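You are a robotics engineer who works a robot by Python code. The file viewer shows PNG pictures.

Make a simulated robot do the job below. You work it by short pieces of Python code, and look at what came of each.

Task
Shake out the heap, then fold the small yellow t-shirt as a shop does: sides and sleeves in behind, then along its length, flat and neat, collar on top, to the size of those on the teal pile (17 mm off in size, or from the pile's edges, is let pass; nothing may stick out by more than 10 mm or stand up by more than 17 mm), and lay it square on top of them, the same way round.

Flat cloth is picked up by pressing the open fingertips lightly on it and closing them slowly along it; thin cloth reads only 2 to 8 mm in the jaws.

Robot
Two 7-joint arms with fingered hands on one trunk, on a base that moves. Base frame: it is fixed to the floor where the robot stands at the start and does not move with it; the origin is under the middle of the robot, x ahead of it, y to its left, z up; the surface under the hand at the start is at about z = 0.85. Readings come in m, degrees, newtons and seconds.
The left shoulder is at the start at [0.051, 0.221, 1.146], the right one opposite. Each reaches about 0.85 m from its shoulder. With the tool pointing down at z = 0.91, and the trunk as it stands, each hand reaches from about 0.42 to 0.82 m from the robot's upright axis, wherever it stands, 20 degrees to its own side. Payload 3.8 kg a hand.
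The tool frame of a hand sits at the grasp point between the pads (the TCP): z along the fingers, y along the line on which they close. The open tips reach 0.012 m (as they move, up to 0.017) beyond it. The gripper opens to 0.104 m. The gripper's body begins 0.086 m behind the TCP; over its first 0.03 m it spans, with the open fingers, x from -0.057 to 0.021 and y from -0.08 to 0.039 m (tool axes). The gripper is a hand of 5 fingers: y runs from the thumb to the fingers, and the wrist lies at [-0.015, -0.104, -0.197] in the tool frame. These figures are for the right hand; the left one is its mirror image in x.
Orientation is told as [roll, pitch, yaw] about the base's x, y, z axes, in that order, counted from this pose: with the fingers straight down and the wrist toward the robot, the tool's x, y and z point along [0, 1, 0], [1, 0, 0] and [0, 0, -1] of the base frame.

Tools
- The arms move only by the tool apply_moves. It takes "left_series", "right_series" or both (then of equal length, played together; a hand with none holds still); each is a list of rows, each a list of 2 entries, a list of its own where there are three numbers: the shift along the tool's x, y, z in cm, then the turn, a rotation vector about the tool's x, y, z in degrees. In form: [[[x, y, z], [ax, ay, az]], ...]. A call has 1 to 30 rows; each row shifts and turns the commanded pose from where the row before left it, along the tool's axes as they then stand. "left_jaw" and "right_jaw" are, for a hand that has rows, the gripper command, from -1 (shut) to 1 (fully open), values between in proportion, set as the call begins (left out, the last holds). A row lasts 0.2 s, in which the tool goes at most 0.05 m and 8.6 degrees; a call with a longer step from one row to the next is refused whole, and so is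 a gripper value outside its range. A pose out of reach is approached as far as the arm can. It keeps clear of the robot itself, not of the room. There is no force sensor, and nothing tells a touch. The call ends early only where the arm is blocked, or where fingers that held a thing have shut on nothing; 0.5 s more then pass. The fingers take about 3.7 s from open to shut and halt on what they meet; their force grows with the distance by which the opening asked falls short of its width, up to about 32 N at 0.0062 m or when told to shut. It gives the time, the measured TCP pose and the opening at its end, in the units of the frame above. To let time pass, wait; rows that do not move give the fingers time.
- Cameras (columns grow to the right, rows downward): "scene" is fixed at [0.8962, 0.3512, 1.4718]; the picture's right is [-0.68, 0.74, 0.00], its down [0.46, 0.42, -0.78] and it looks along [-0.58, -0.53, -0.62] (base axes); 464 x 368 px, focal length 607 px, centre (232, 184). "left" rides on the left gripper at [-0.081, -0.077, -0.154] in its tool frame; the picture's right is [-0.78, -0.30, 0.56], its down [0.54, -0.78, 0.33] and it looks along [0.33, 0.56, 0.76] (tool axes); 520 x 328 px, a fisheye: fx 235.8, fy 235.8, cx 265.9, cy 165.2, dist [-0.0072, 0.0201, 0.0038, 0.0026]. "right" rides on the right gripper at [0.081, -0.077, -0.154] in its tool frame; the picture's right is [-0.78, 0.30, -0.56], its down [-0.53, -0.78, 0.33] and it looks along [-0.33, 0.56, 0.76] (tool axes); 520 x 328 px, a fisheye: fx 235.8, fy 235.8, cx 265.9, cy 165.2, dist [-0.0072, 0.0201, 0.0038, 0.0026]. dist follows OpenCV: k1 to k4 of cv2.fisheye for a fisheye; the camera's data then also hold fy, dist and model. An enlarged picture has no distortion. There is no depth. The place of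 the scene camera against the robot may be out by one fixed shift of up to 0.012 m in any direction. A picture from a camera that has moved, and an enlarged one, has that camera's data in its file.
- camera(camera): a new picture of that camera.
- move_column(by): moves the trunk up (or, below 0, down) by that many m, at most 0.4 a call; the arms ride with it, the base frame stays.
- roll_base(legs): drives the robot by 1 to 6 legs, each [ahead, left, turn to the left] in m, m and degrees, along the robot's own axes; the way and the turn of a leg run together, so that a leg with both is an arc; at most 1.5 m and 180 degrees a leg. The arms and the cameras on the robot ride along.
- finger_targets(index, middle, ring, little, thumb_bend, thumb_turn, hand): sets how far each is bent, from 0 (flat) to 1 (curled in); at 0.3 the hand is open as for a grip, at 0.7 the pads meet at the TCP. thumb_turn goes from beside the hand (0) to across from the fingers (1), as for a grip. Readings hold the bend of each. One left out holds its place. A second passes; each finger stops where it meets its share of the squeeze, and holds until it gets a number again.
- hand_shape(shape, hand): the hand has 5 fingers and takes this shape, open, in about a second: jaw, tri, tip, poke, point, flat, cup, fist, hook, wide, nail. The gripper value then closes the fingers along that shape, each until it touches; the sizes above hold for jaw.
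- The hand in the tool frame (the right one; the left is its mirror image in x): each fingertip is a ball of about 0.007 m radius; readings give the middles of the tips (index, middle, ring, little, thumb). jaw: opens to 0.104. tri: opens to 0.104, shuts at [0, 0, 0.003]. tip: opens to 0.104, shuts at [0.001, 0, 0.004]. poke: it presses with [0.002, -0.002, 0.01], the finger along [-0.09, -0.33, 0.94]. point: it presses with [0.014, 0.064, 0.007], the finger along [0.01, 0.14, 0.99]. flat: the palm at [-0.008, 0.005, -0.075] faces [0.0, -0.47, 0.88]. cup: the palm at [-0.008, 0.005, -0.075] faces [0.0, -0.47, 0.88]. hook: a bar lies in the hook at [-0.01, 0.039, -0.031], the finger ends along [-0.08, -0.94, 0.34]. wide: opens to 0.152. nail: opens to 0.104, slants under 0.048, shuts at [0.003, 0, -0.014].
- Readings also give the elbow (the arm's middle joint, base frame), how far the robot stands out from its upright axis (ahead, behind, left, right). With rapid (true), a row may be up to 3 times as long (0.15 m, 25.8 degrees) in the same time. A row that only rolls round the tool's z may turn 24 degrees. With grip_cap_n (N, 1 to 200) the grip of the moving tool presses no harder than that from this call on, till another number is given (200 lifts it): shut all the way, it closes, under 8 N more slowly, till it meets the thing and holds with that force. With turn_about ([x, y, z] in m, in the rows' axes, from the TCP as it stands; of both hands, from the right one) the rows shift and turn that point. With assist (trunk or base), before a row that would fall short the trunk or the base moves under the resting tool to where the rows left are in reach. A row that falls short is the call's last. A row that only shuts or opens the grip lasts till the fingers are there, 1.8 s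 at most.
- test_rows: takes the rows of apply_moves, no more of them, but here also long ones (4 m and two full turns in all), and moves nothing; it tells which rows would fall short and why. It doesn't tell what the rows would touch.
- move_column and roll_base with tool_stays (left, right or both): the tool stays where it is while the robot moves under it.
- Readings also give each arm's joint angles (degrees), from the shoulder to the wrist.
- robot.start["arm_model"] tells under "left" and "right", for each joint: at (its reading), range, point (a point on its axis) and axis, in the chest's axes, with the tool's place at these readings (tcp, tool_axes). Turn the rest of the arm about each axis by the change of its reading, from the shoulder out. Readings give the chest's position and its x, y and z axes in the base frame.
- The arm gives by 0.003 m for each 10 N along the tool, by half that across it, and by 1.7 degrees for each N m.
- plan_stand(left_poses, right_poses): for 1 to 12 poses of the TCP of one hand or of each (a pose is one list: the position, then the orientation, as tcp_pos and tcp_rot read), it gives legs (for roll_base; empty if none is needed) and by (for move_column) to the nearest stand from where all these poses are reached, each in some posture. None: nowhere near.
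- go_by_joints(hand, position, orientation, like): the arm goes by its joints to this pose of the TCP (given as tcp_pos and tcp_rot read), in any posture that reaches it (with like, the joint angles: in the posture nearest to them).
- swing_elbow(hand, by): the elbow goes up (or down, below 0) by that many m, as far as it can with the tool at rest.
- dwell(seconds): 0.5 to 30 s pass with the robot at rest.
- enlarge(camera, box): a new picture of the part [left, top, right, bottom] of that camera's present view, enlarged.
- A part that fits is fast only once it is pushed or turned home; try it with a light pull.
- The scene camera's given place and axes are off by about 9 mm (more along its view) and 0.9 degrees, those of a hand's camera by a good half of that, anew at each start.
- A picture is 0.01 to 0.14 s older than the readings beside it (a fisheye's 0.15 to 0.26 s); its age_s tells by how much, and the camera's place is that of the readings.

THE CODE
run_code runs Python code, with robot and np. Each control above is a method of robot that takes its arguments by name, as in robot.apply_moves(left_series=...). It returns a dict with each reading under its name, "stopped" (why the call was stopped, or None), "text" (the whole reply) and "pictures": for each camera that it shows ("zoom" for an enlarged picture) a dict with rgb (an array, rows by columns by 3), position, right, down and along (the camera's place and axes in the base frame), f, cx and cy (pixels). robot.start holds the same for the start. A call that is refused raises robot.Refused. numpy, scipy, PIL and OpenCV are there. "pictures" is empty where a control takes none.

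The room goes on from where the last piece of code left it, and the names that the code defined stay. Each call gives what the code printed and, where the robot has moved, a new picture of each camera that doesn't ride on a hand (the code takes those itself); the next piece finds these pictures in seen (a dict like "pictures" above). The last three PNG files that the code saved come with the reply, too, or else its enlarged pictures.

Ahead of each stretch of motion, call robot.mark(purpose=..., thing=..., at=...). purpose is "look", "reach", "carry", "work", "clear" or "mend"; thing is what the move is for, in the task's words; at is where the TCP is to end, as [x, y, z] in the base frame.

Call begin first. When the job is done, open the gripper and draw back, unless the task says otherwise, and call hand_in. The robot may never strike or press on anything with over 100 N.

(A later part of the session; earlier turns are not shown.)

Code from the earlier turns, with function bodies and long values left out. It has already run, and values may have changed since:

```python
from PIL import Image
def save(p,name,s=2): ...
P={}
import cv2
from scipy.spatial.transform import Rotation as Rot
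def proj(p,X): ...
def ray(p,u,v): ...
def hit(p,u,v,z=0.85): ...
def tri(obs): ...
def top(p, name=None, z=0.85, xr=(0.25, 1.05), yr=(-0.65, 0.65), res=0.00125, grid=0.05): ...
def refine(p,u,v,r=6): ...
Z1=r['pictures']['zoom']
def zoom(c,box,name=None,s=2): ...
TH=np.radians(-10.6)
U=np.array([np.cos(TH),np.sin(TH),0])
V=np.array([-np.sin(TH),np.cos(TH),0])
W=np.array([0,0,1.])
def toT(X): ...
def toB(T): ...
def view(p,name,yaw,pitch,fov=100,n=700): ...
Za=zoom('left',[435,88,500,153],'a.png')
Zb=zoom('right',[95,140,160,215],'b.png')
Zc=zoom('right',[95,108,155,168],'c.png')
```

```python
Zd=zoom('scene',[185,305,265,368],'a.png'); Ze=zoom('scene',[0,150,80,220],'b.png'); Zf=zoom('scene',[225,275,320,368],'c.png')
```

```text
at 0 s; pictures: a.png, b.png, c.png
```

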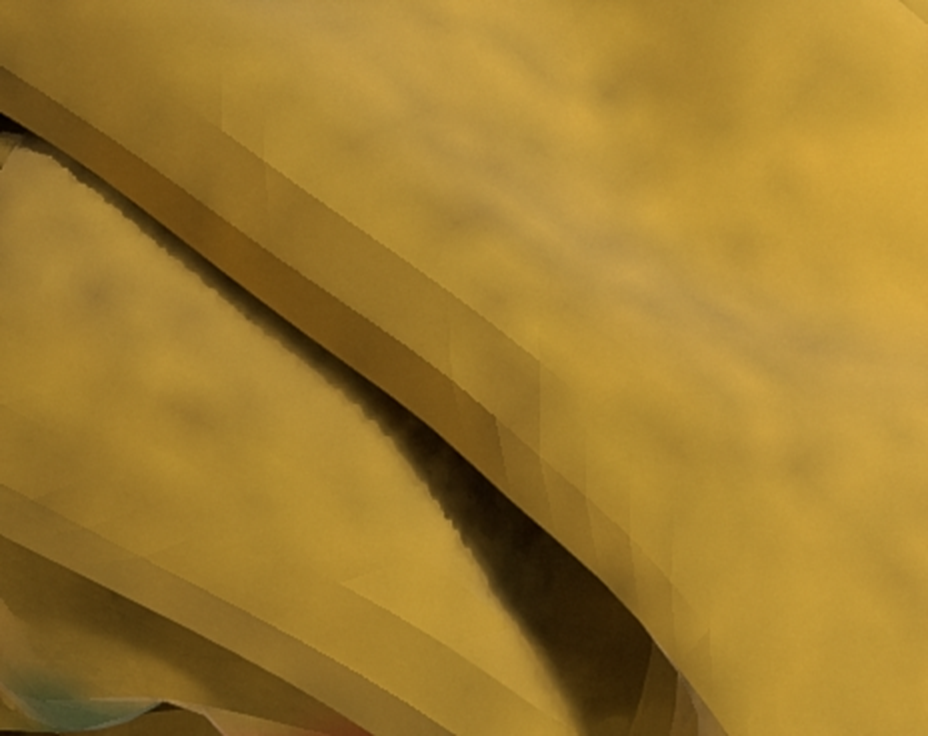

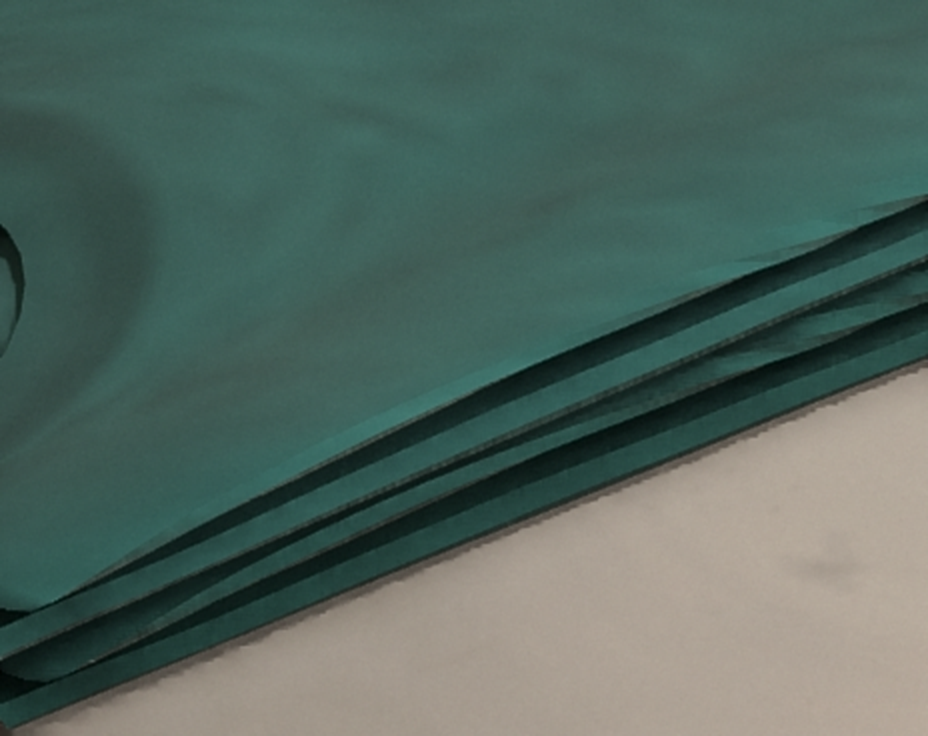

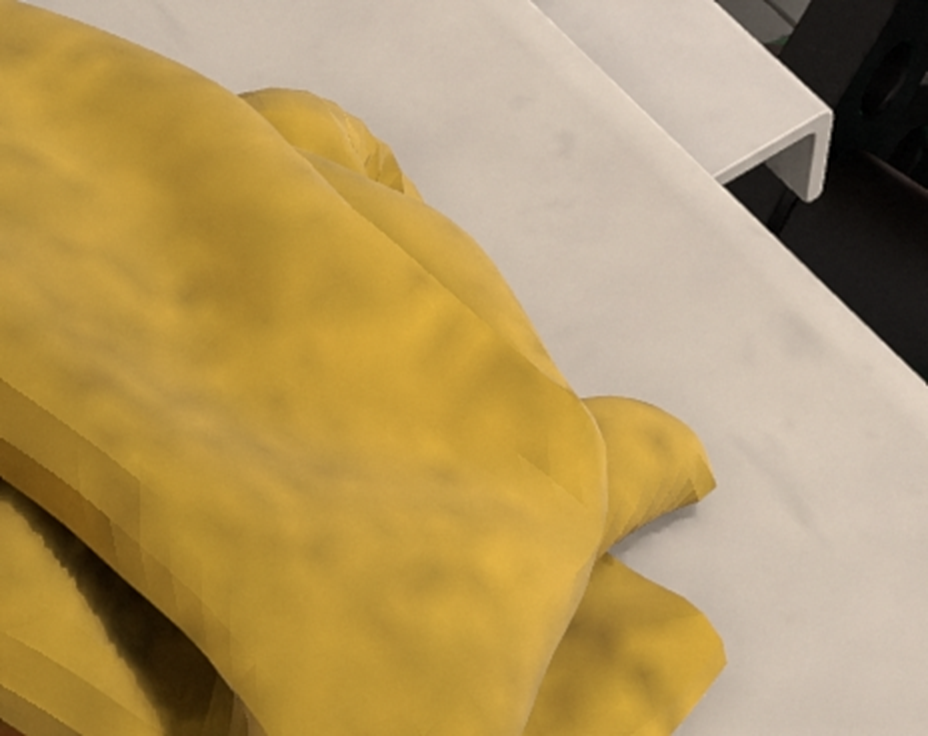

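```python
Za=zoom('left',[435,88,500,153]); Zb=zoom('right',[95,140,160,215]); Zs=zoom('scene',[115,265,245,368]); Zc=zoom('right',[95,108,155,168])
h=lambda *a:[x/2-0.25 for x in a]
print('K1',tri([(Za,*h(541,418)),(Zb,*h(672,503))]),tri([(Za,*h(541,418)),(Zb,*h(672,503)),(Zs,*h(312,102))]))
print('K2',tri([(Za,*h(810,720)),(Zb,*h(296,970))]))
print('K3',tri([(Za,*h(745,552)),(Zb,*h(695,866))]))
print('K4',tri([(Za,*h(406,388)),(Zb,*h(566,405))]))
R0=np.array([[0,1,0],[1,0,0],[0,0,-1.]]).T
def Rm(rpy): return Rot.from_euler('xyz',rpy,degrees=True).as_matrix()@R0
def rpy(R): return Rot.from_matrix(R@R0.T).as_euler('xyz',degrees=True)
last=dict(robot.start)
CMD={s:(np.array(last[s+'_tcp_pos']),Rm(last[s+'_tcp_rot'])) for s in('left','right')}
def sync(s=None):
    for k in ([s] if s else ['left','right']): CMD[k]=(np.array(last[k+'_tcp_pos']),Rm(last[k+'_tcp_rot']))
RT=Rot.from_euler('z',TH).as_matrix()
def RTm(roll,pitch,yaw): return RT@Rm([roll,pitch,yaw])   # orientation in table frame
def status(r=None):
    r=r or last
    for s in('left','right'):
        p=np.array(r[s+'_tcp_pos']); R=Rm(r[s+'_tcp_rot'])
        print(s,'T',np.round(toT(p),4),'rotT',np.round(rpy(RT.T@R),1),'err',np.round(toT(p-CMD[s][0])*1000,1),'w',r[s+'_grip_width'],'q',r[s+'_joint angles'],'elb',np.round(toT(r[s+'_elbow']),2))
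    print('t',r['t'],'stopped',r['stopped'])
def rows_of(start,poses):
    p,R=start; out=[]
    for q,Q in poses:
        out.append([list(map(float,R.T@(q-p)*100)),list(map(float,Rot.from_matrix(R.T@Q).as_rotvec(degrees=True)))]); p,R=q,Q
    return out
from scipy.interpolate import PchipInterpolator, CubicSpline
from scipy.spatial.transform import Slerp
def path(s,wps,n=None,vmax=0.04,wmax=7,ease=True,start=None):
    """wps: list of (posT, R or None). smooth path; returns poses"""
    p0,Ra=start or CMD[s]; ps=[p0]; Rs=[Ra]
    for w in wps:
        ps.append(toB(w[0]) if w[0] is not None else ps[-1]); Rs.append(w[1] if w[1] is not None else Rs[-1])
    ps=np.array(ps)
    d=[max(np.linalg.norm(ps[i+1]-ps[i])/vmax,np.degrees(Rot.from_matrix(Rs[i].T@Rs[i+1]).magnitude())/wmax,1e-3) for i in range(len(ps)-1)]
    t=np.r_[0,np.cumsum(d)]
    if n is None: n=int(np.ceil(t[-1]*(1.2 if ease else 1)))+(1 if ease else 0)
    x=np.arange(1,n+1)/n
    if ease:
        g=np.linspace(0,1,401); v=np.minimum(1,np.minimum(g,1-g)/0.18+0.1); c=np.r_[0,np.cumsum((v[1:]+v[:-1])/2)]; x=np.interp(x,g,c/c[-1])
    tt=np.clip(x*t[-1],0,t[-1])
    f=PchipInterpolator(t,ps); sl=Slerp(t,Rot.from_matrix(np.array(Rs)))
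    return [(f(a),sl(a).as_matrix()) for a in tt]
def play(L=None,R=None,lj=None,rj=None,test=False,quiet=False,**kw):
    global last
    n=max(len(L or []),len(R or []))
    D={}
    for s,X in(('left',L),('right',R)):
        if X is not None: D[s]=list(X)+[X[-1] if len(X) else CMD[s]]*(n-len(X))
    if test:
        st=dict(CMD); a={s+'_series':rows_of(st[s],D[s]) for s in D}
        if n>30:
            idx=np.unique(np.linspace(0,n-1,30).round().astype(int)); a={s+'_series':rows_of(st[s],[D[s][i] for i in idx]) for s in D}
        r=robot.test_rows(**a); print(r['text']); return r
    for i in range(0,n,30):
        a={s+'_series':rows_of(CMD[s],D[s][i:i+30]) for s in D}
        if i==0:
            if lj is not None: a['left_jaw']=lj
            if rj is not None: a['right_jaw']=rj
        r=robot.apply_moves(**a,**kw); last=r
        for s in D: CMD[s]=D[s][i:i+30][-1]
        if r['stopped']:
            print('STOPPED',r['text']); status(); sync(); return r
    if not quiet: status()
    return r
def both(wl,wr,**k):
    n=max(len(path('left',wl,**k)),len(path('right',wr,**k))); k.pop('n',None)
    return path('left',wl,n=n,**k),path('right',wr,n=n,**k)
def hold(s,n): return [CMD[s]]*n
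def mark(p,t,atT): robot.mark(purpose=p,thing=t,at=[float(x) for x in toB(atT)])
status()
print(toT(np.array([[0.59,-0.04,0.9],[0.52,-0.04,0.88]])))
```

```text
K1 (array([ 0.5685374 , -0.04264011,  0.9211502 ]), [0.0006, 0.0006]) (array([ 0.5749329 , -0.04973985,  0.91489242]), [0.004, 0.0093, 0.0128])
K2 (array([ 0.51160487, -0.04010744,  0.89878324]), [0.0038, 0.0038])
K3 (array([ 0.54349817, -0.06737101,  0.87771902]), [0.0033, 0.0033])
K4 (array([ 0.57371643, -0.02806612,  0.93497481]), [0.0054, 0.0054])
left T [0.4828 0.3301 1.0908] rotT [-0.1  0.2 10.2] err [0. 0. 0.] w 0.1036 q [79.4, 53.6, -42.3, 109.4, 61.8, -97.6, 40.3] elb [0.15 0.48 1.11]
right T [ 0.5685 -0.059   1.112 ] rotT [ 0.  -0.1 11.1] err [0. 0. 0.] w 0.1036 q [86.7, 40.8, -47.6, 104.5, -122.6, 102.7, -134.0] elb [ 0.35 -0.34  1.12]
t 0.0 stopped None
[[0.58728991 0.06921388 0.9       ]
 [0.51848444 0.05633729 0.88      ]]
at 0 s; pictures: 018_zoom.png, 019_zoom.png, 020_zoom.png
```

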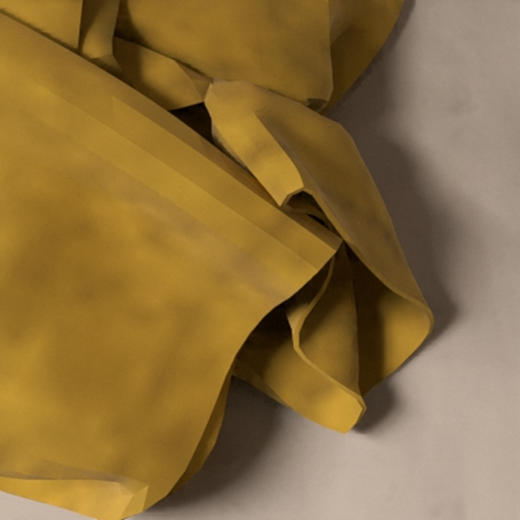

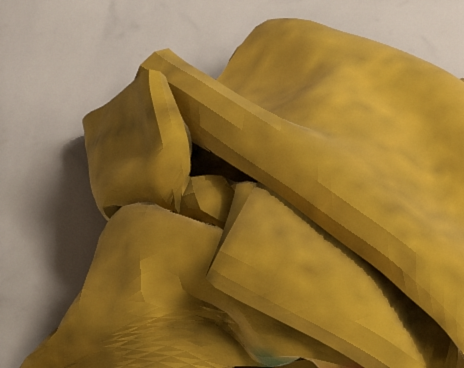

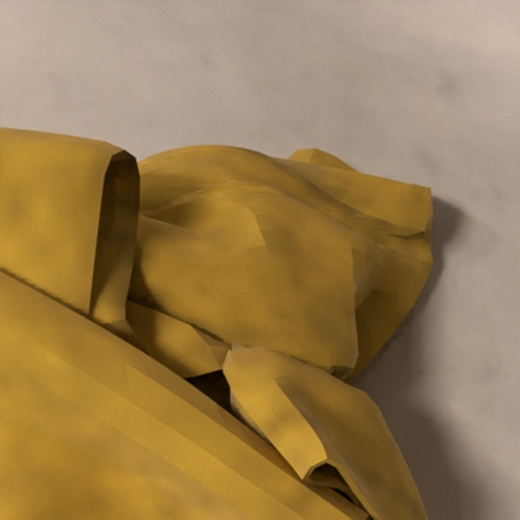

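```python
def pose(T,R): return [float(x) for x in np.r_[toB(T),rpy(R)]]
Lp=[pose([0.83,0.25,0.865],RTm(0,0,0)),pose([0.5,0.34,0.865],RTm(0,0,0)),pose([0.46,0.18,0.865],RTm(0,0,0)),pose([0.83,0.05,0.865],RTm(0,0,-30)),pose([0.62,-0.27,0.9],RTm(0,0,-45))]
Rp=[pose([0.83,-0.05,0.865],RTm(0,0,0)),pose([0.46,0.02,0.865],RTm(0,0,0)),pose([0.5,-0.15,0.865],RTm(0,0,0)),pose([0.68,-0.42,0.9],RTm(0,0,0))]
print(robot.plan_stand(left_poses=Lp,right_poses=Rp)['text'])
for p in Lp: print('L',np.round(p,2),robot.plan_stand(left_poses=[p])['text'])
for p in Rp: print('R',np.round(p,2),robot.plan_stand(right_poses=[p])['text'])
```

```text
legs: None
by: None
L [  0.86   0.09   0.86   0.     0.   -10.6 ] legs: [[0.075, 0.0, 0.0], [0.0, 0.0, -30.0]]
by: -0.1
L [  0.55   0.24   0.86   0.     0.   -10.6 ] legs: []
by: 0.0
L [  0.49   0.09   0.86   0.     0.   -10.6 ] legs: []
by: 0.0
L [  0.83  -0.1    0.86   0.     0.   -40.6 ] legs: [[0.075, 0.0, 0.0], [0.0, 0.0, -30.0]]
by: -0.2
L [  0.56  -0.38   0.9    0.     0.   -55.6 ] legs: [[0.075, -0.075, 0.0], [0.0, 0.0, -15.0]]
by: -0.1
R [  0.81  -0.2    0.86   0.     0.   -10.6 ] legs: [[0.075, 0.0, 0.0], [0.0, 0.0, 15.0]]
by: -0.1
R [  0.46  -0.06   0.86   0.     0.   -10.6 ] legs: []
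by: 0.0
R [  0.46  -0.24   0.86   0.     0.   -10.6 ] legs: []
by: 0.0
R [  0.59  -0.54   0.9    0.     0.   -10.6 ] legs: [[0.0, -0.075, 0.0]]
by: 0.0
at 0 s; pictures: scene
```

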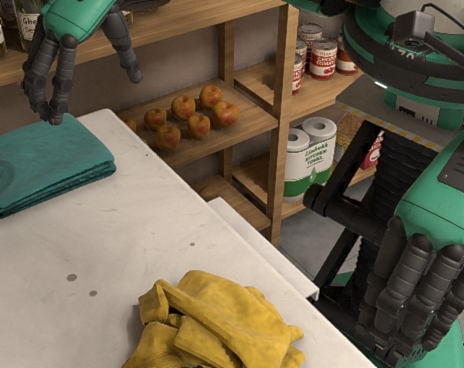

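```python
AM=robot.start['arm_model']
from scipy.optimize import least_squares
def rodr(a,t):
    K=np.array([[0,-a[2],a[1]],[a[2],0,-a[0]],[-a[1],a[0],0]]); return np.eye(3)+np.sin(t)*K+(1-np.cos(t))*K@K
MM={s:dict(at=np.array(AM[s]['at']),rg=np.array(AM[s]['range']),pt=np.array(AM[s]['point']),ax=np.array([np.array(a)/np.linalg.norm(a) for a in AM[s]['axis']]),tcp=np.array(AM[s]['tcp']),Rt=np.array(AM[s]['tool_axes']).T) for s in AM}
def chest(r=None):
    r=r or last; return np.array(r['chest position']),np.array(r['chest axes']).T
def fk(s,q,ch=None):
    m=MM[s]; c,C=ch or chest(); R=np.eye(3); t=np.zeros(3); pts=[]; axs=[]
    for i in range(7):
        pts.append(c+C@(R@m['pt'][i]+t)); axs.append(C@R@m['ax'][i])
        Ri=rodr(m['ax'][i],np.radians(q[i]-m['at'][i])); t=t+R@(m['pt'][i]-Ri@m['pt'][i]); R=R@Ri
    return c+C@(R@m['tcp']+t),C@R@m['Rt'],np.array(pts),np.array(axs)
def ik(s,p,R,q0=None,ch=None,it=80):
    m=MM[s]; q=np.array(q0 if q0 is not None else last[s+'_joint angles'],float)
    for _ in range(it):
        a,A,pts,axs=fk(s,q,ch); e=np.r_[p-a,0.2*Rot.from_matrix(R@A.T).as_rotvec()]
        if np.linalg.norm(e)<2e-4: break
        J=np.r_[np.cross(axs,a-pts).T,0.2*axs.T]
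        for k in range(2):
            dq=np.degrees(J.T@np.linalg.solve(J@J.T+2e-4*np.eye(6),e))
            blk=((q<=m['rg'][:,0]+3.01)&(dq<0))|((q>=m['rg'][:,1]-3.01)&(dq>0))
            if not blk.any(): break
            J=J*(~blk)
        dq*=min(1,12/np.abs(dq).max()); q=np.clip(q+dq,m['rg'][:,0]+3,m['rg'][:,1]-3)
    return q,np.linalg.norm(e)
print(fk('left',last['left_joint angles'])[0],fk('right',last['right_joint angles'])[0])
def chS(du,dv,dth,dz=0):
    c,C=chest(robot.start); Rz=Rot.from_euler('z',dth,degrees=True).as_matrix(); return Rz@c+toB([du,dv,dz]),Rz@C
def rmap(s,R,ch,z=0.865):
    vs=np.arange(0.4,-0.46,-0.05); print('     '+' '.join('%3d'%round(v*100) for v in vs))
    for u in np.arange(0.88,0.39,-0.04):
        print('%.2f'%u,' '.join('  #' if ik(s,toB([u,v,z]),R,ch=ch,it=40)[1]<1e-3 else '  .' for v in vs))
ch=chS(0.06,0.03,-10.6)
for yaw in(0,45,90): print('right yaw',yaw); rmap('right',RTm(0,0,yaw),ch)
```

```text
[0.53496728 0.23552028 1.0911171 ] [ 0.54762222 -0.16292862  1.11278557]
right yaw 0
      40  35  30  25  20  15  10   5   0  -5 -10 -15 -20 -25 -30 -35 -40 -45
0.88   .   .   .   .   .   .   .   .   .   .   .   .   .   .   .   .   .   .
0.84   .   .   .   .   .   .   .   .   .   .   .   .   .   .   .   .   .   .
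0.80   .   .   .   .   .   .   .   .   #   #   #   #   #   #   .   .   .   .
0.76   .   .   .   .   .   .   #   #   #   #   #   #   #   #   #   #   .   .
0.72   .   .   .   .   .   #   #   #   #   #   #   #   #   #   #   #   .   .
0.68   .   .   .   .   #   #   #   #   #   #   #   #   #   #   #   #   #   .
0.64   .   .   .   .   #   #   #   #   #   #   #   #   #   #   #   #   #   .
0.60   .   .   .   #   #   #   #   #   #   #   #   #   #   #   #   #   #   #
0.56   .   .   .   #   #   #   #   #   #   #   #   #   #   #   #   #   #   #
0.52   .   .   .   #   #   #   #   #   #   #   #   #   #   #   #   #   #   #
0.48   .   .   .   #   #   #   #   #   #   #   #   #   #   #   #   #   #   #
0.44   .   .   .   #   #   #   #   #   #   #   .   .   .   .   #   #   #   #
0.40   .   .   .   #   #   #   #   #   #   .   .   .   .   .   .   #   #   #
right yaw 45
      40  35  30  25  20  15  10   5   0  -5 -10 -15 -20 -25 -30 -35 -40 -45
0.88   .   .   .   .   .   .   .   .   .   .   .   .   .   .   .   .   .   .
0.84   .   .   .   .   .   .   .   .   .   .   .   .   .   .   .   .   .   .
0.80   .   .   .   .   .   .   .   .   .   .   .   .   .   .   .   .   .   .
0.76   .   .   .   .   .   .   .   .   .   .   .   .   .   .   .   .   .   .
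0.72   .   .   .   .   .   .   .   .   .   .   .   .   .   .   .   .   .   .
0.68   .   .   .   .   .   #   #   .   .   .   .   .   .   .   .   .   .   .
0.64   .   .   .   #   #   #   #   #   #   .   .   .   .   .   .   .   .   .
0.60   .   .   #   #   #   #   #   #   #   #   .   .   .   .   .   .   .   .
0.56   .   .   #   #   #   #   #   #   #   #   #   .   .   .   .   .   #   #
0.52   .   .   #   #   #   #   #   #   #   #   #   #   .   .   #   #   #   #
0.48   .   .   #   #   #   #   #   #   #   #   #   #   .   #   #   #   #   #
0.44   .   #   #   #   #   #   #   #   #   #   #   #   #   #   #   #   #   #
0.40   .   #   #   #   #   #   #   #   .   .   .   .   .   #   #   #   #   #
right yaw 90
      40  35  30  25  20  15  10   5   0  -5 -10 -15 -20 -25 -30 -35 -40 -45
0.88   .   .   .   .   .   .   .   .   .   .   .   .   .   .   .   .   .   .
0.84   .   .   .   .   .   .   .   .   .   .   .   .   .   .   .   .   .   .
0.80   .   .   .   .   .   .   .   .   .   .   .   .   .   .   .   .   .   .
0.76   .   .   .   .   .   .   .   .   .   .   .   .   .   .   .   .   .   .
0.72   .   .   .   .   .   .   .   .   .   .   .   .   .   .   .   .   .   .
0.68   .   .   .   .   .   .   .   .   .   .   .   .   .   .   .   .   .   .
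0.64   .   .   .   .   .   .   .   .   .   .   .   .   .   .   .   .   .   .
0.60   .   .   .   .   .   .   .   .   .   .   .   .   .   .   .   .   .   .
0.56   .   .   .   .   .   .   .   .   .   .   .   .   .   .   .   .   .   .
0.52   .   .   .   .   .   .   .   .   .   .   .   .   .   .   .   .   #   #
0.48   .   .   .   .   .   .   .   .   .   .   .   .   .   .   .   #   #   #
0.44   .   .   .   .   .   .   .   .   .   .   .   .   .   .   .   #   #   #
0.40   .   .   .   .   .   .   .   .   .   .   .   .   .   .   .   .   #   #
at 0 s; pictures: none, as the robot has not moved
```

```python
sc=P['scene']; o=toT(sc['position']); print(o)
for nm,uv in dict(post_front_top=(288,10),post_front_low=(273,240),appleshelf_corner=(276,122),upper_front_l=(0,82),upper_front_r=(282,8),backpost=(227,60),knee=(312,195),hnd=(318,290),tcorner=(107,109),edge1=(207,203),edge2=(372,366)).items():
    d=toT(ray(sc,*uv)); print(nm,[np.round(o+d*(v-o[1])/d[1],3).tolist() for v in(-0.5,-0.6,-0.7)],'z.85',np.round(toT(hit(sc,*uv)),3))
rc=P['right']; o=toT(rc['position'])
for nm,uv in dict(post=(483,202),post2=(483,195),bar=(515,178),bar2=(455,198),apple=(340,270),apple2=(327,308),edge=(372,300)).items():
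    d=toT(ray(rc,*uv)); print(nm,[np.round(o+d*(v-o[1])/d[1],3).tolist() for v in(-0.5,-0.6,-0.7,-0.8)])
z=zoom('right',[300,150,520,328],'a.png')
```

```text
[0.81630295 0.5100641  1.4718    ]
post_front_top [[-0.101, -0.5, 0.908], [-0.192, -0.6, 0.852], [-0.283, -0.7, 0.797]] z.85 [-0.196 -0.604  0.85 ]
post_front_low [[-0.096, -0.5, 0.171], [-0.186, -0.6, 0.043], [-0.277, -0.7, -0.086]] z.85 [0.38  0.027 0.85 ]
appleshelf_corner [[-0.082, -0.5, 0.607], [-0.171, -0.6, 0.521], [-0.26, -0.7, 0.435]] z.85 [ 0.17  -0.216  0.85 ]
upper_front_l [[0.575, -0.5, 0.943], [0.551, -0.6, 0.891], [0.527, -0.7, 0.839]] z.85 [ 0.532 -0.678  0.85 ]
upper_front_r [[-0.082, -0.5, 0.918], [-0.171, -0.6, 0.863], [-0.26, -0.7, 0.808]] z.85 [-0.192 -0.623  0.85 ]
backpost [[0.076, -0.5, 0.834], [0.003, -0.6, 0.771], [-0.071, -0.7, 0.708]] z.85 [ 0.094 -0.475  0.85 ]
knee [[-0.247, -0.5, 0.277], [-0.352, -0.6, 0.158], [-0.458, -0.7, 0.04]] z.85 [ 0.263 -0.015  0.85 ]
hnd [[-0.332, -0.5, -0.217], [-0.445, -0.6, -0.384], [-0.559, -0.7, -0.551]] z.85 [0.394 0.138 0.85 ]
tcorner [[0.382, -0.5, 0.817], [0.339, -0.6, 0.752], [0.296, -0.7, 0.687]] z.85 [ 0.404 -0.449  0.85 ]
edge1 [[0.143, -0.5, 0.443], [0.077, -0.6, 0.341], [0.01, -0.7, 0.239]] z.85 [ 0.41 -0.1   0.85]
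edge2 [[-0.797, -0.5, -1.086], [-0.957, -0.6, -1.339], [-1.117, -0.7, -1.593]] z.85 [0.424 0.265 0.85 ]
post [[0.884, -0.5, 1.221], [0.965, -0.6, 1.213], [1.046, -0.7, 1.204], [1.126, -0.8, 1.195]]
post2 [[0.905, -0.5, 1.225], [0.99, -0.6, 1.217], [1.075, -0.7, 1.209], [1.16, -0.8, 1.201]]
bar [[0.924, -0.5, 1.314], [1.012, -0.6, 1.324], [1.1, -0.7, 1.334], [1.189, -0.8, 1.343]]
bar2 [[0.924, -0.5, 1.149], [1.013, -0.6, 1.126], [1.101, -0.7, 1.102], [1.19, -0.8, 1.079]]
apple [[0.754, -0.5, 0.802], [0.808, -0.6, 0.71], [0.863, -0.7, 0.618], [0.918, -0.8, 0.527]]
apple2 [[0.629, -0.5, 0.805], [0.659, -0.6, 0.714], [0.689, -0.7, 0.623], [0.72, -0.8, 0.533]]
edge [[0.661, -0.5, 0.941], [0.697, -0.6, 0.877], [0.733, -0.7, 0.813], [0.77, -0.8, 0.749]]
at 0 s; pictures: a.png
```

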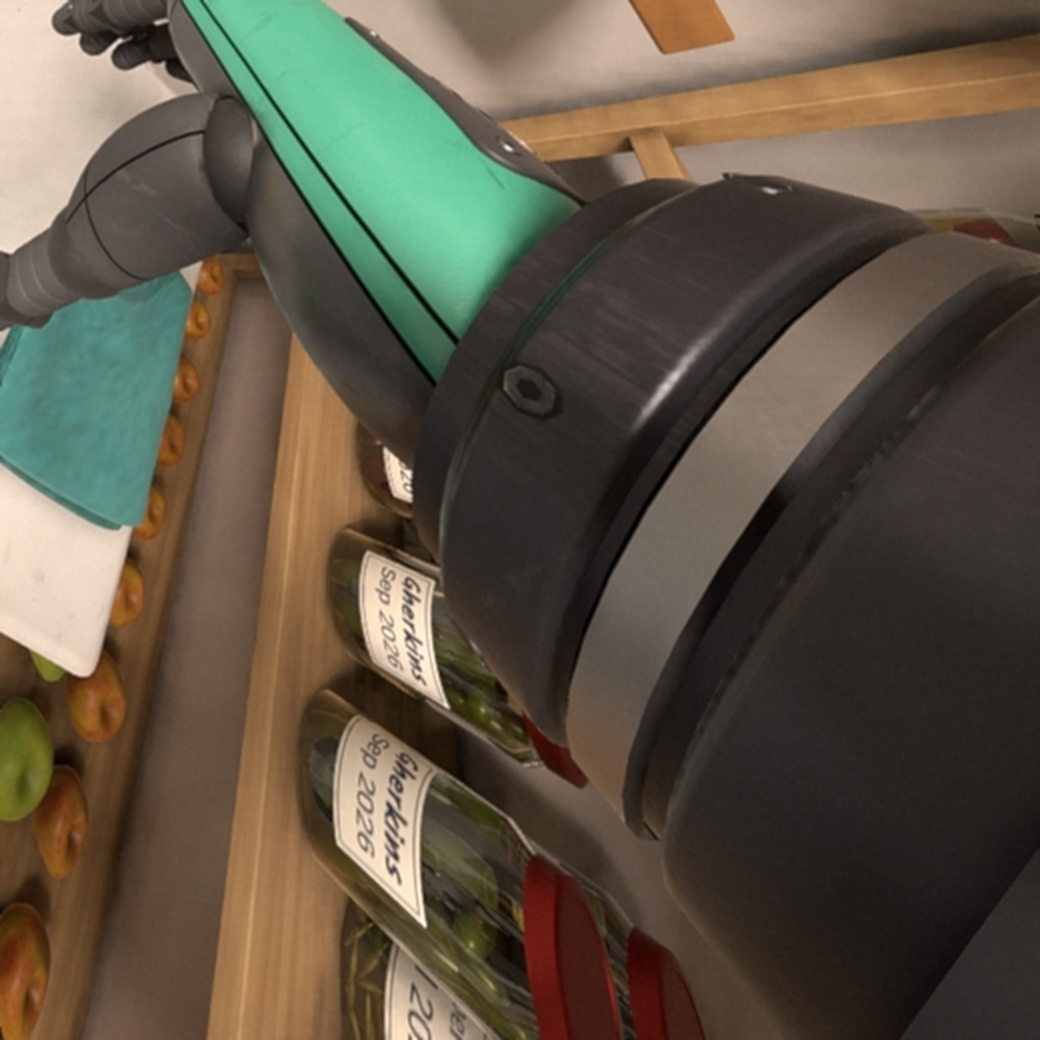

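```python
Zp=zoom('right',[200,250,360,328],'a.png')
Zw=zoom('right',[240,0,480,60],'b.png')
Zw2=zoom('left',[40,0,330,60],'c.png')
```

```text
at 0 s; pictures: a.png, b.png, c.png
```

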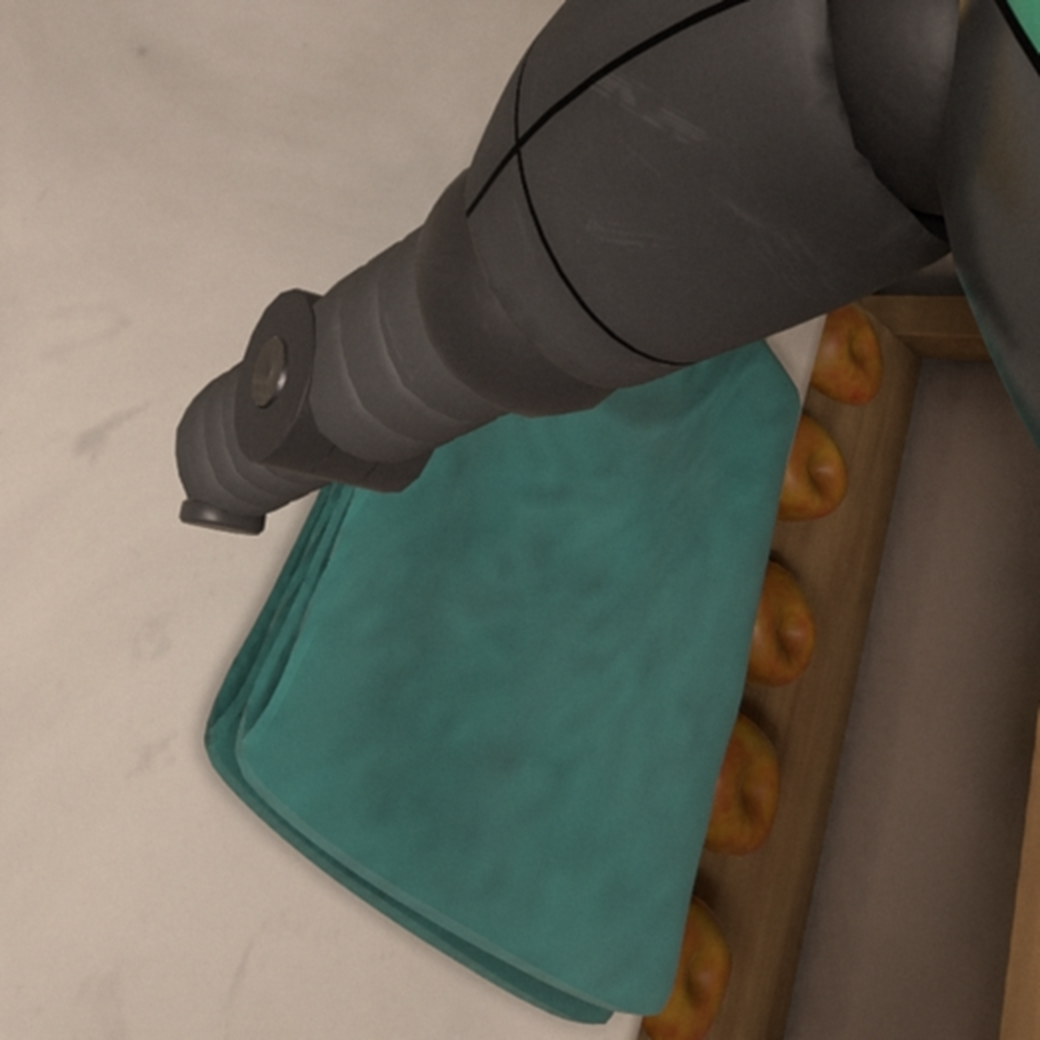

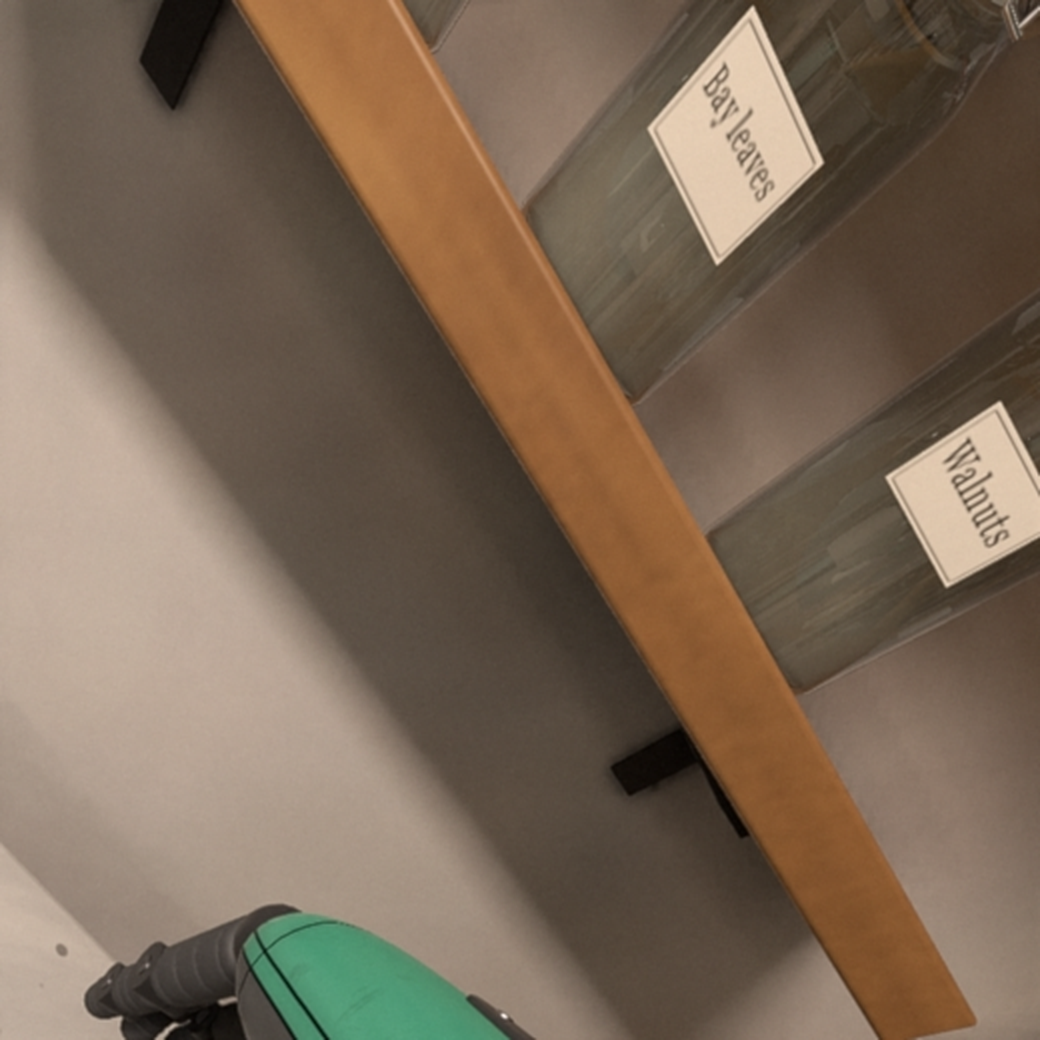

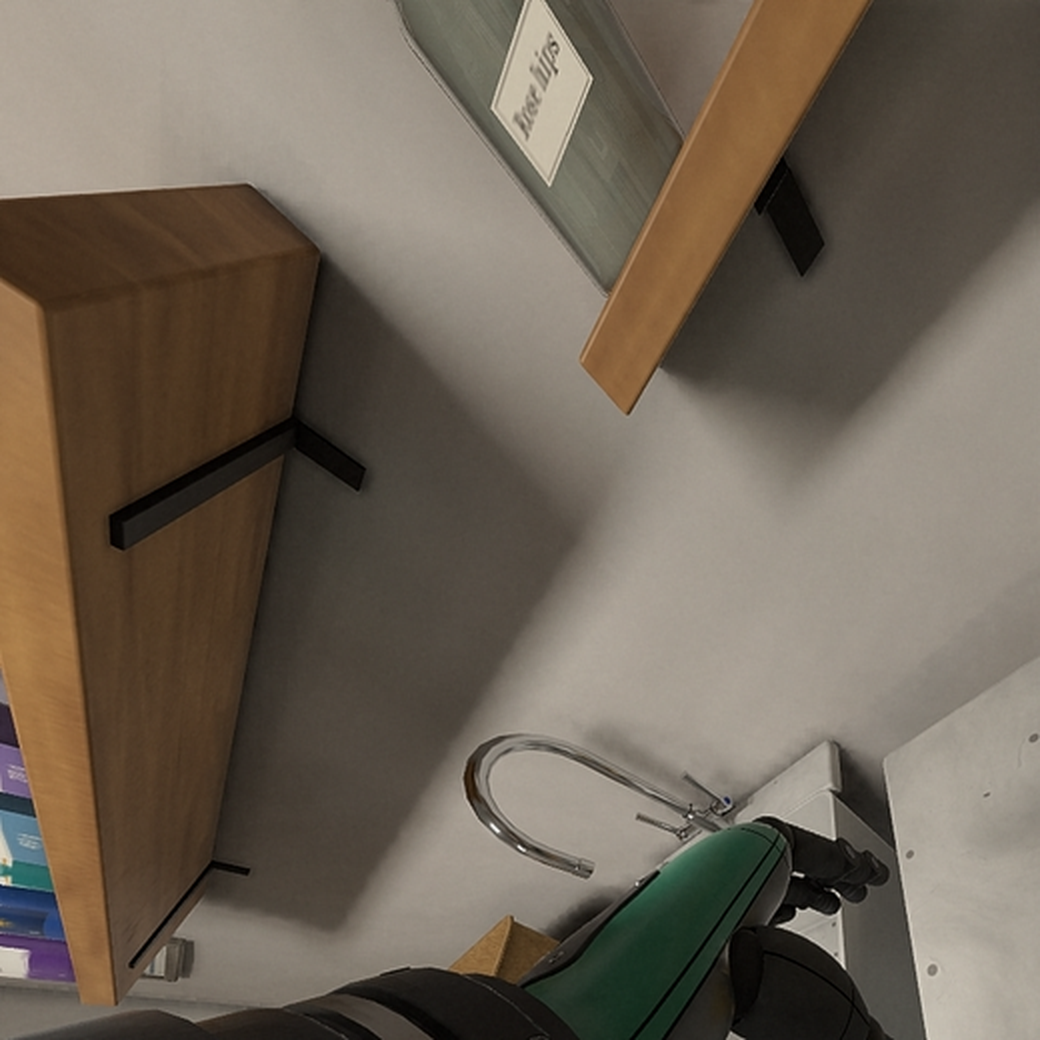

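```python
def onu(p,uv,u):
    o=toT(p['position']); d=toT(ray(p,*h(*uv))); return np.round(o+d*(u-o[0])/d[0],3)
for nm,p,uv in[('Lbracket',Zw2,(812,258)),('Lend_front',Zw2,(628,413)),('Lend_back',Zw2,(661,366)),('Rbracket',Zw,(620,780)),('Lbr_fromR',Zw,(157,85)),('Rend',Zw,(975,1022)),('shelf2 back',Zw2,(320,252)),('shelf2 front',Zw2,(45,308))]:
    print(nm,[onu(p,uv,u).tolist() for u in(0.91,0.8,0.75,0.7)])
print(toT(tri([(Zw2,*h(812,258)),(Zw,*h(157,85))])[0]))
for nm,uv,z in[('NL bottom',(207,745),0.858),('NL top',(240,760),0.885),('NR top',(665,1012),0.885),('FR top',(800,395),0.885),('FR2',(765,342),0.885),('L',(335,487),0.885)]:
    print(nm,np.round(toT(hit(Zp,*h(*uv),z)),3))
for nm,uv,z in[('NL bottom',(328,200),0.858),('NL top',(322,165),0.885),('NR top',(195,38),0.885),('L far',(8,305),0.885),('R',(0,88),0.885),('collar',(35,225),0.885)]:
    print(nm,np.round(toT(hit(Z1,*uv,z)),3))
```

```text
Lbracket [[0.91, 0.238, 1.207], [0.8, 0.237, 1.215], [0.75, 0.237, 1.219], [0.7, 0.237, 1.223]]
Lend_front [[0.91, 0.393, 1.238], [0.8, 0.358, 1.24], [0.75, 0.342, 1.241], [0.7, 0.326, 1.241]]
Lend_back [[0.91, 0.353, 1.237], [0.8, 0.327, 1.239], [0.75, 0.315, 1.24], [0.7, 0.303, 1.24]]
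Rbracket [[0.91, -0.185, 1.224], [0.8, -0.137, 1.234], [0.75, -0.115, 1.239], [0.7, -0.093, 1.244]]
Lbr_fromR [[0.91, 0.197, 1.223], [0.8, 0.149, 1.234], [0.75, 0.127, 1.239], [0.7, 0.105, 1.244]]
Rend [[0.91, -0.418, 1.289], [0.8, -0.311, 1.283], [0.75, -0.262, 1.28], [0.7, -0.213, 1.278]]
shelf2 back [[0.91, 0.467, 1.369], [0.8, 0.415, 1.341], [0.75, 0.392, 1.328], [0.7, 0.368, 1.316]]
shelf2 front [[0.91, 0.611, 1.447], [0.8, 0.527, 1.402], [0.75, 0.489, 1.381], [0.7, 0.45, 1.36]]
[1.002768   0.2380519  1.20691697]
NL bottom [ 0.475 -0.226  0.858]
NL top [ 0.477 -0.222  0.885]
NR top [ 0.483 -0.398  0.885]
FR top [ 0.676 -0.389  0.885]
FR2 [ 0.683 -0.364  0.885]
L [ 0.546 -0.213  0.885]
NL bottom [ 0.489 -0.252  0.858]
NL top [ 0.49  -0.25   0.885]
NR top [ 0.49  -0.422  0.885]
L far [ 0.681 -0.238  0.885]
R [ 0.611 -0.441  0.885]
collar [ 0.644 -0.295  0.885]
at 0 s; pictures: none, as the robot has not moved
```

```python
CAL=[]   # pictures kept for calibration
def snap(cams=('left','right'),keep=True):
    out={}
    for c in cams:
        p=robot.camera(camera=c)['pictures'][c]; p['cam']=c
        if c!='scene': p['tcp']=np.array(last[c+'_tcp_pos']); p['R']=Rm(last[c+'_tcp_rot'])
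        p['base']=list(last['robot x, y, heading']); out[c]=p
        if keep: CAL.append(p)
    return out
P0=snap(('left','right','scene'))
d=toB([0.085,0.04,0])[:2]-np.array(last['robot x, y, heading'][:2]); a=np.radians(5.3)
leg=[float(d[0]*np.cos(a)-d[1]*np.sin(a)),float(d[0]*np.sin(a)+d[1]*np.cos(a)),-10.6]
mark('reach','yellow t-shirt',[0.633,-0.123,1.112])
last=robot.roll_base(legs=[leg]); sync(); status(); print(last['robot x, y, heading'],last['stands out'])
P1=snap()
top(P1['left'],'a.png'); top(P1['right'],'b.png')
```

```text
left T [0.6131 0.2717 1.0917] rotT [ 0.   0.1 -0.5] err [0. 0. 0.] w 0.1036 q [79.3, 53.6, -42.3, 109.5, 61.8, -97.6, 40.3] elb [0.32 0.48 1.1 ]
right T [ 0.6254 -0.1262  1.1132] rotT [ 0.1 -0.2  0.4] err [0. 0. 0.] w 0.1036 q [86.6, 40.8, -47.7, 104.5, -122.7, 102.6, -134.0] elb [ 0.36 -0.36  1.12]
t 1.5 stopped None
[0.0835, 0.0216, -10.6] [0.62, 0.39, 0.52, 0.48]
at 2 s; pictures: scene, a.png, b.png
```

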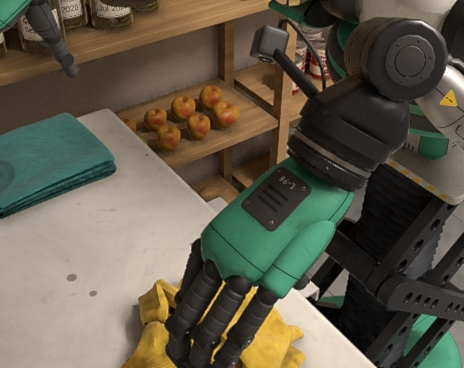

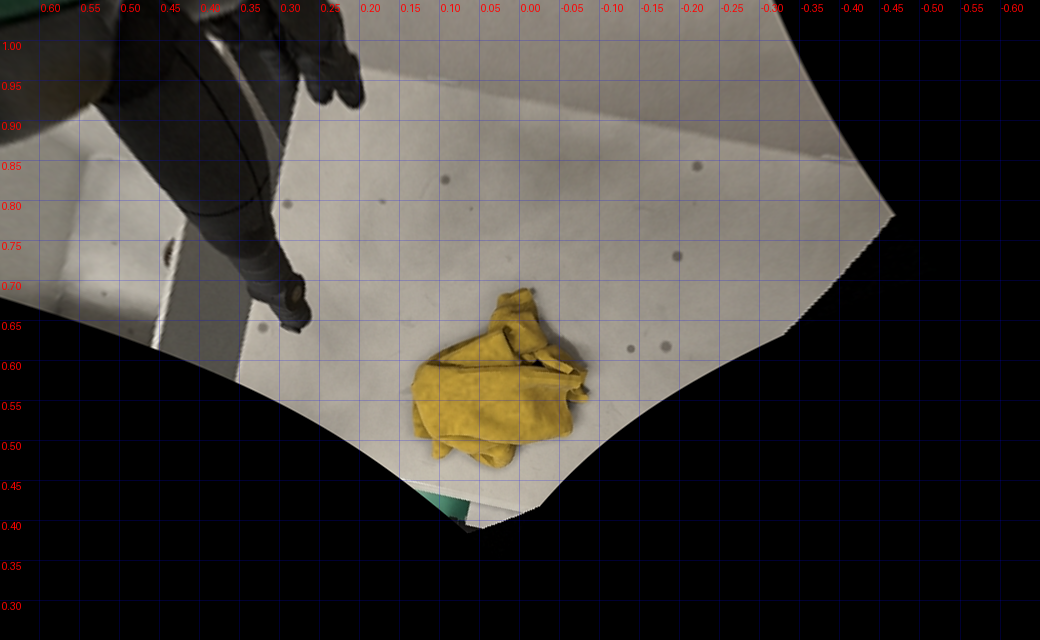

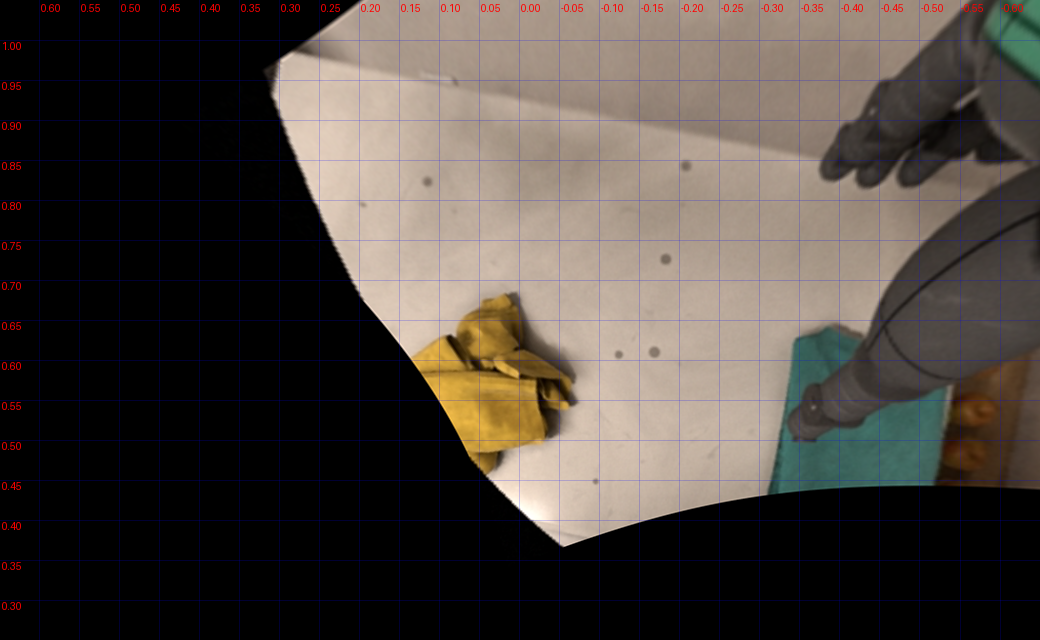

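```python
def zat(c,T,half,name=None,s=2):
    p=robot.camera(camera=c)['pictures'][c]; X=toB(T); uv=proj(p,X); dist=np.linalg.norm(X-p['position']); r=half/dist*p['f']
    H,Wd=p['rgb'].shape[:2]
    if c=='scene': box=[max(0,uv[0]-r),max(0,uv[1]-r),min(Wd,uv[0]+r),min(H,uv[1]+r)]
    else:
        rx=max(min(r,uv[0],Wd-uv[0]),4); ry=max(min(r,uv[1],H-uv[1]),4)
        cx=np.clip(uv[0],rx,Wd-rx); cy=np.clip(uv[1],ry,H-ry); box=[cx-rx,cy-ry,cx+rx,cy+ry]
    z=zoom(c,[int(round(b)) for b in box],name,s); z['cam']=c
    if c!='scene': z['tcp']=np.array(last[c+'_tcp_pos']); z['R']=Rm(last[c+'_tcp_rot'])
    return z
Zb=zat('right',[0.55,0.07,0.89],0.08,'a.png'); Za=zat('left',[0.56,0.12,0.89],0.13,'b.png')
```

```text
at 2 s; pictures: a.png, b.png
```

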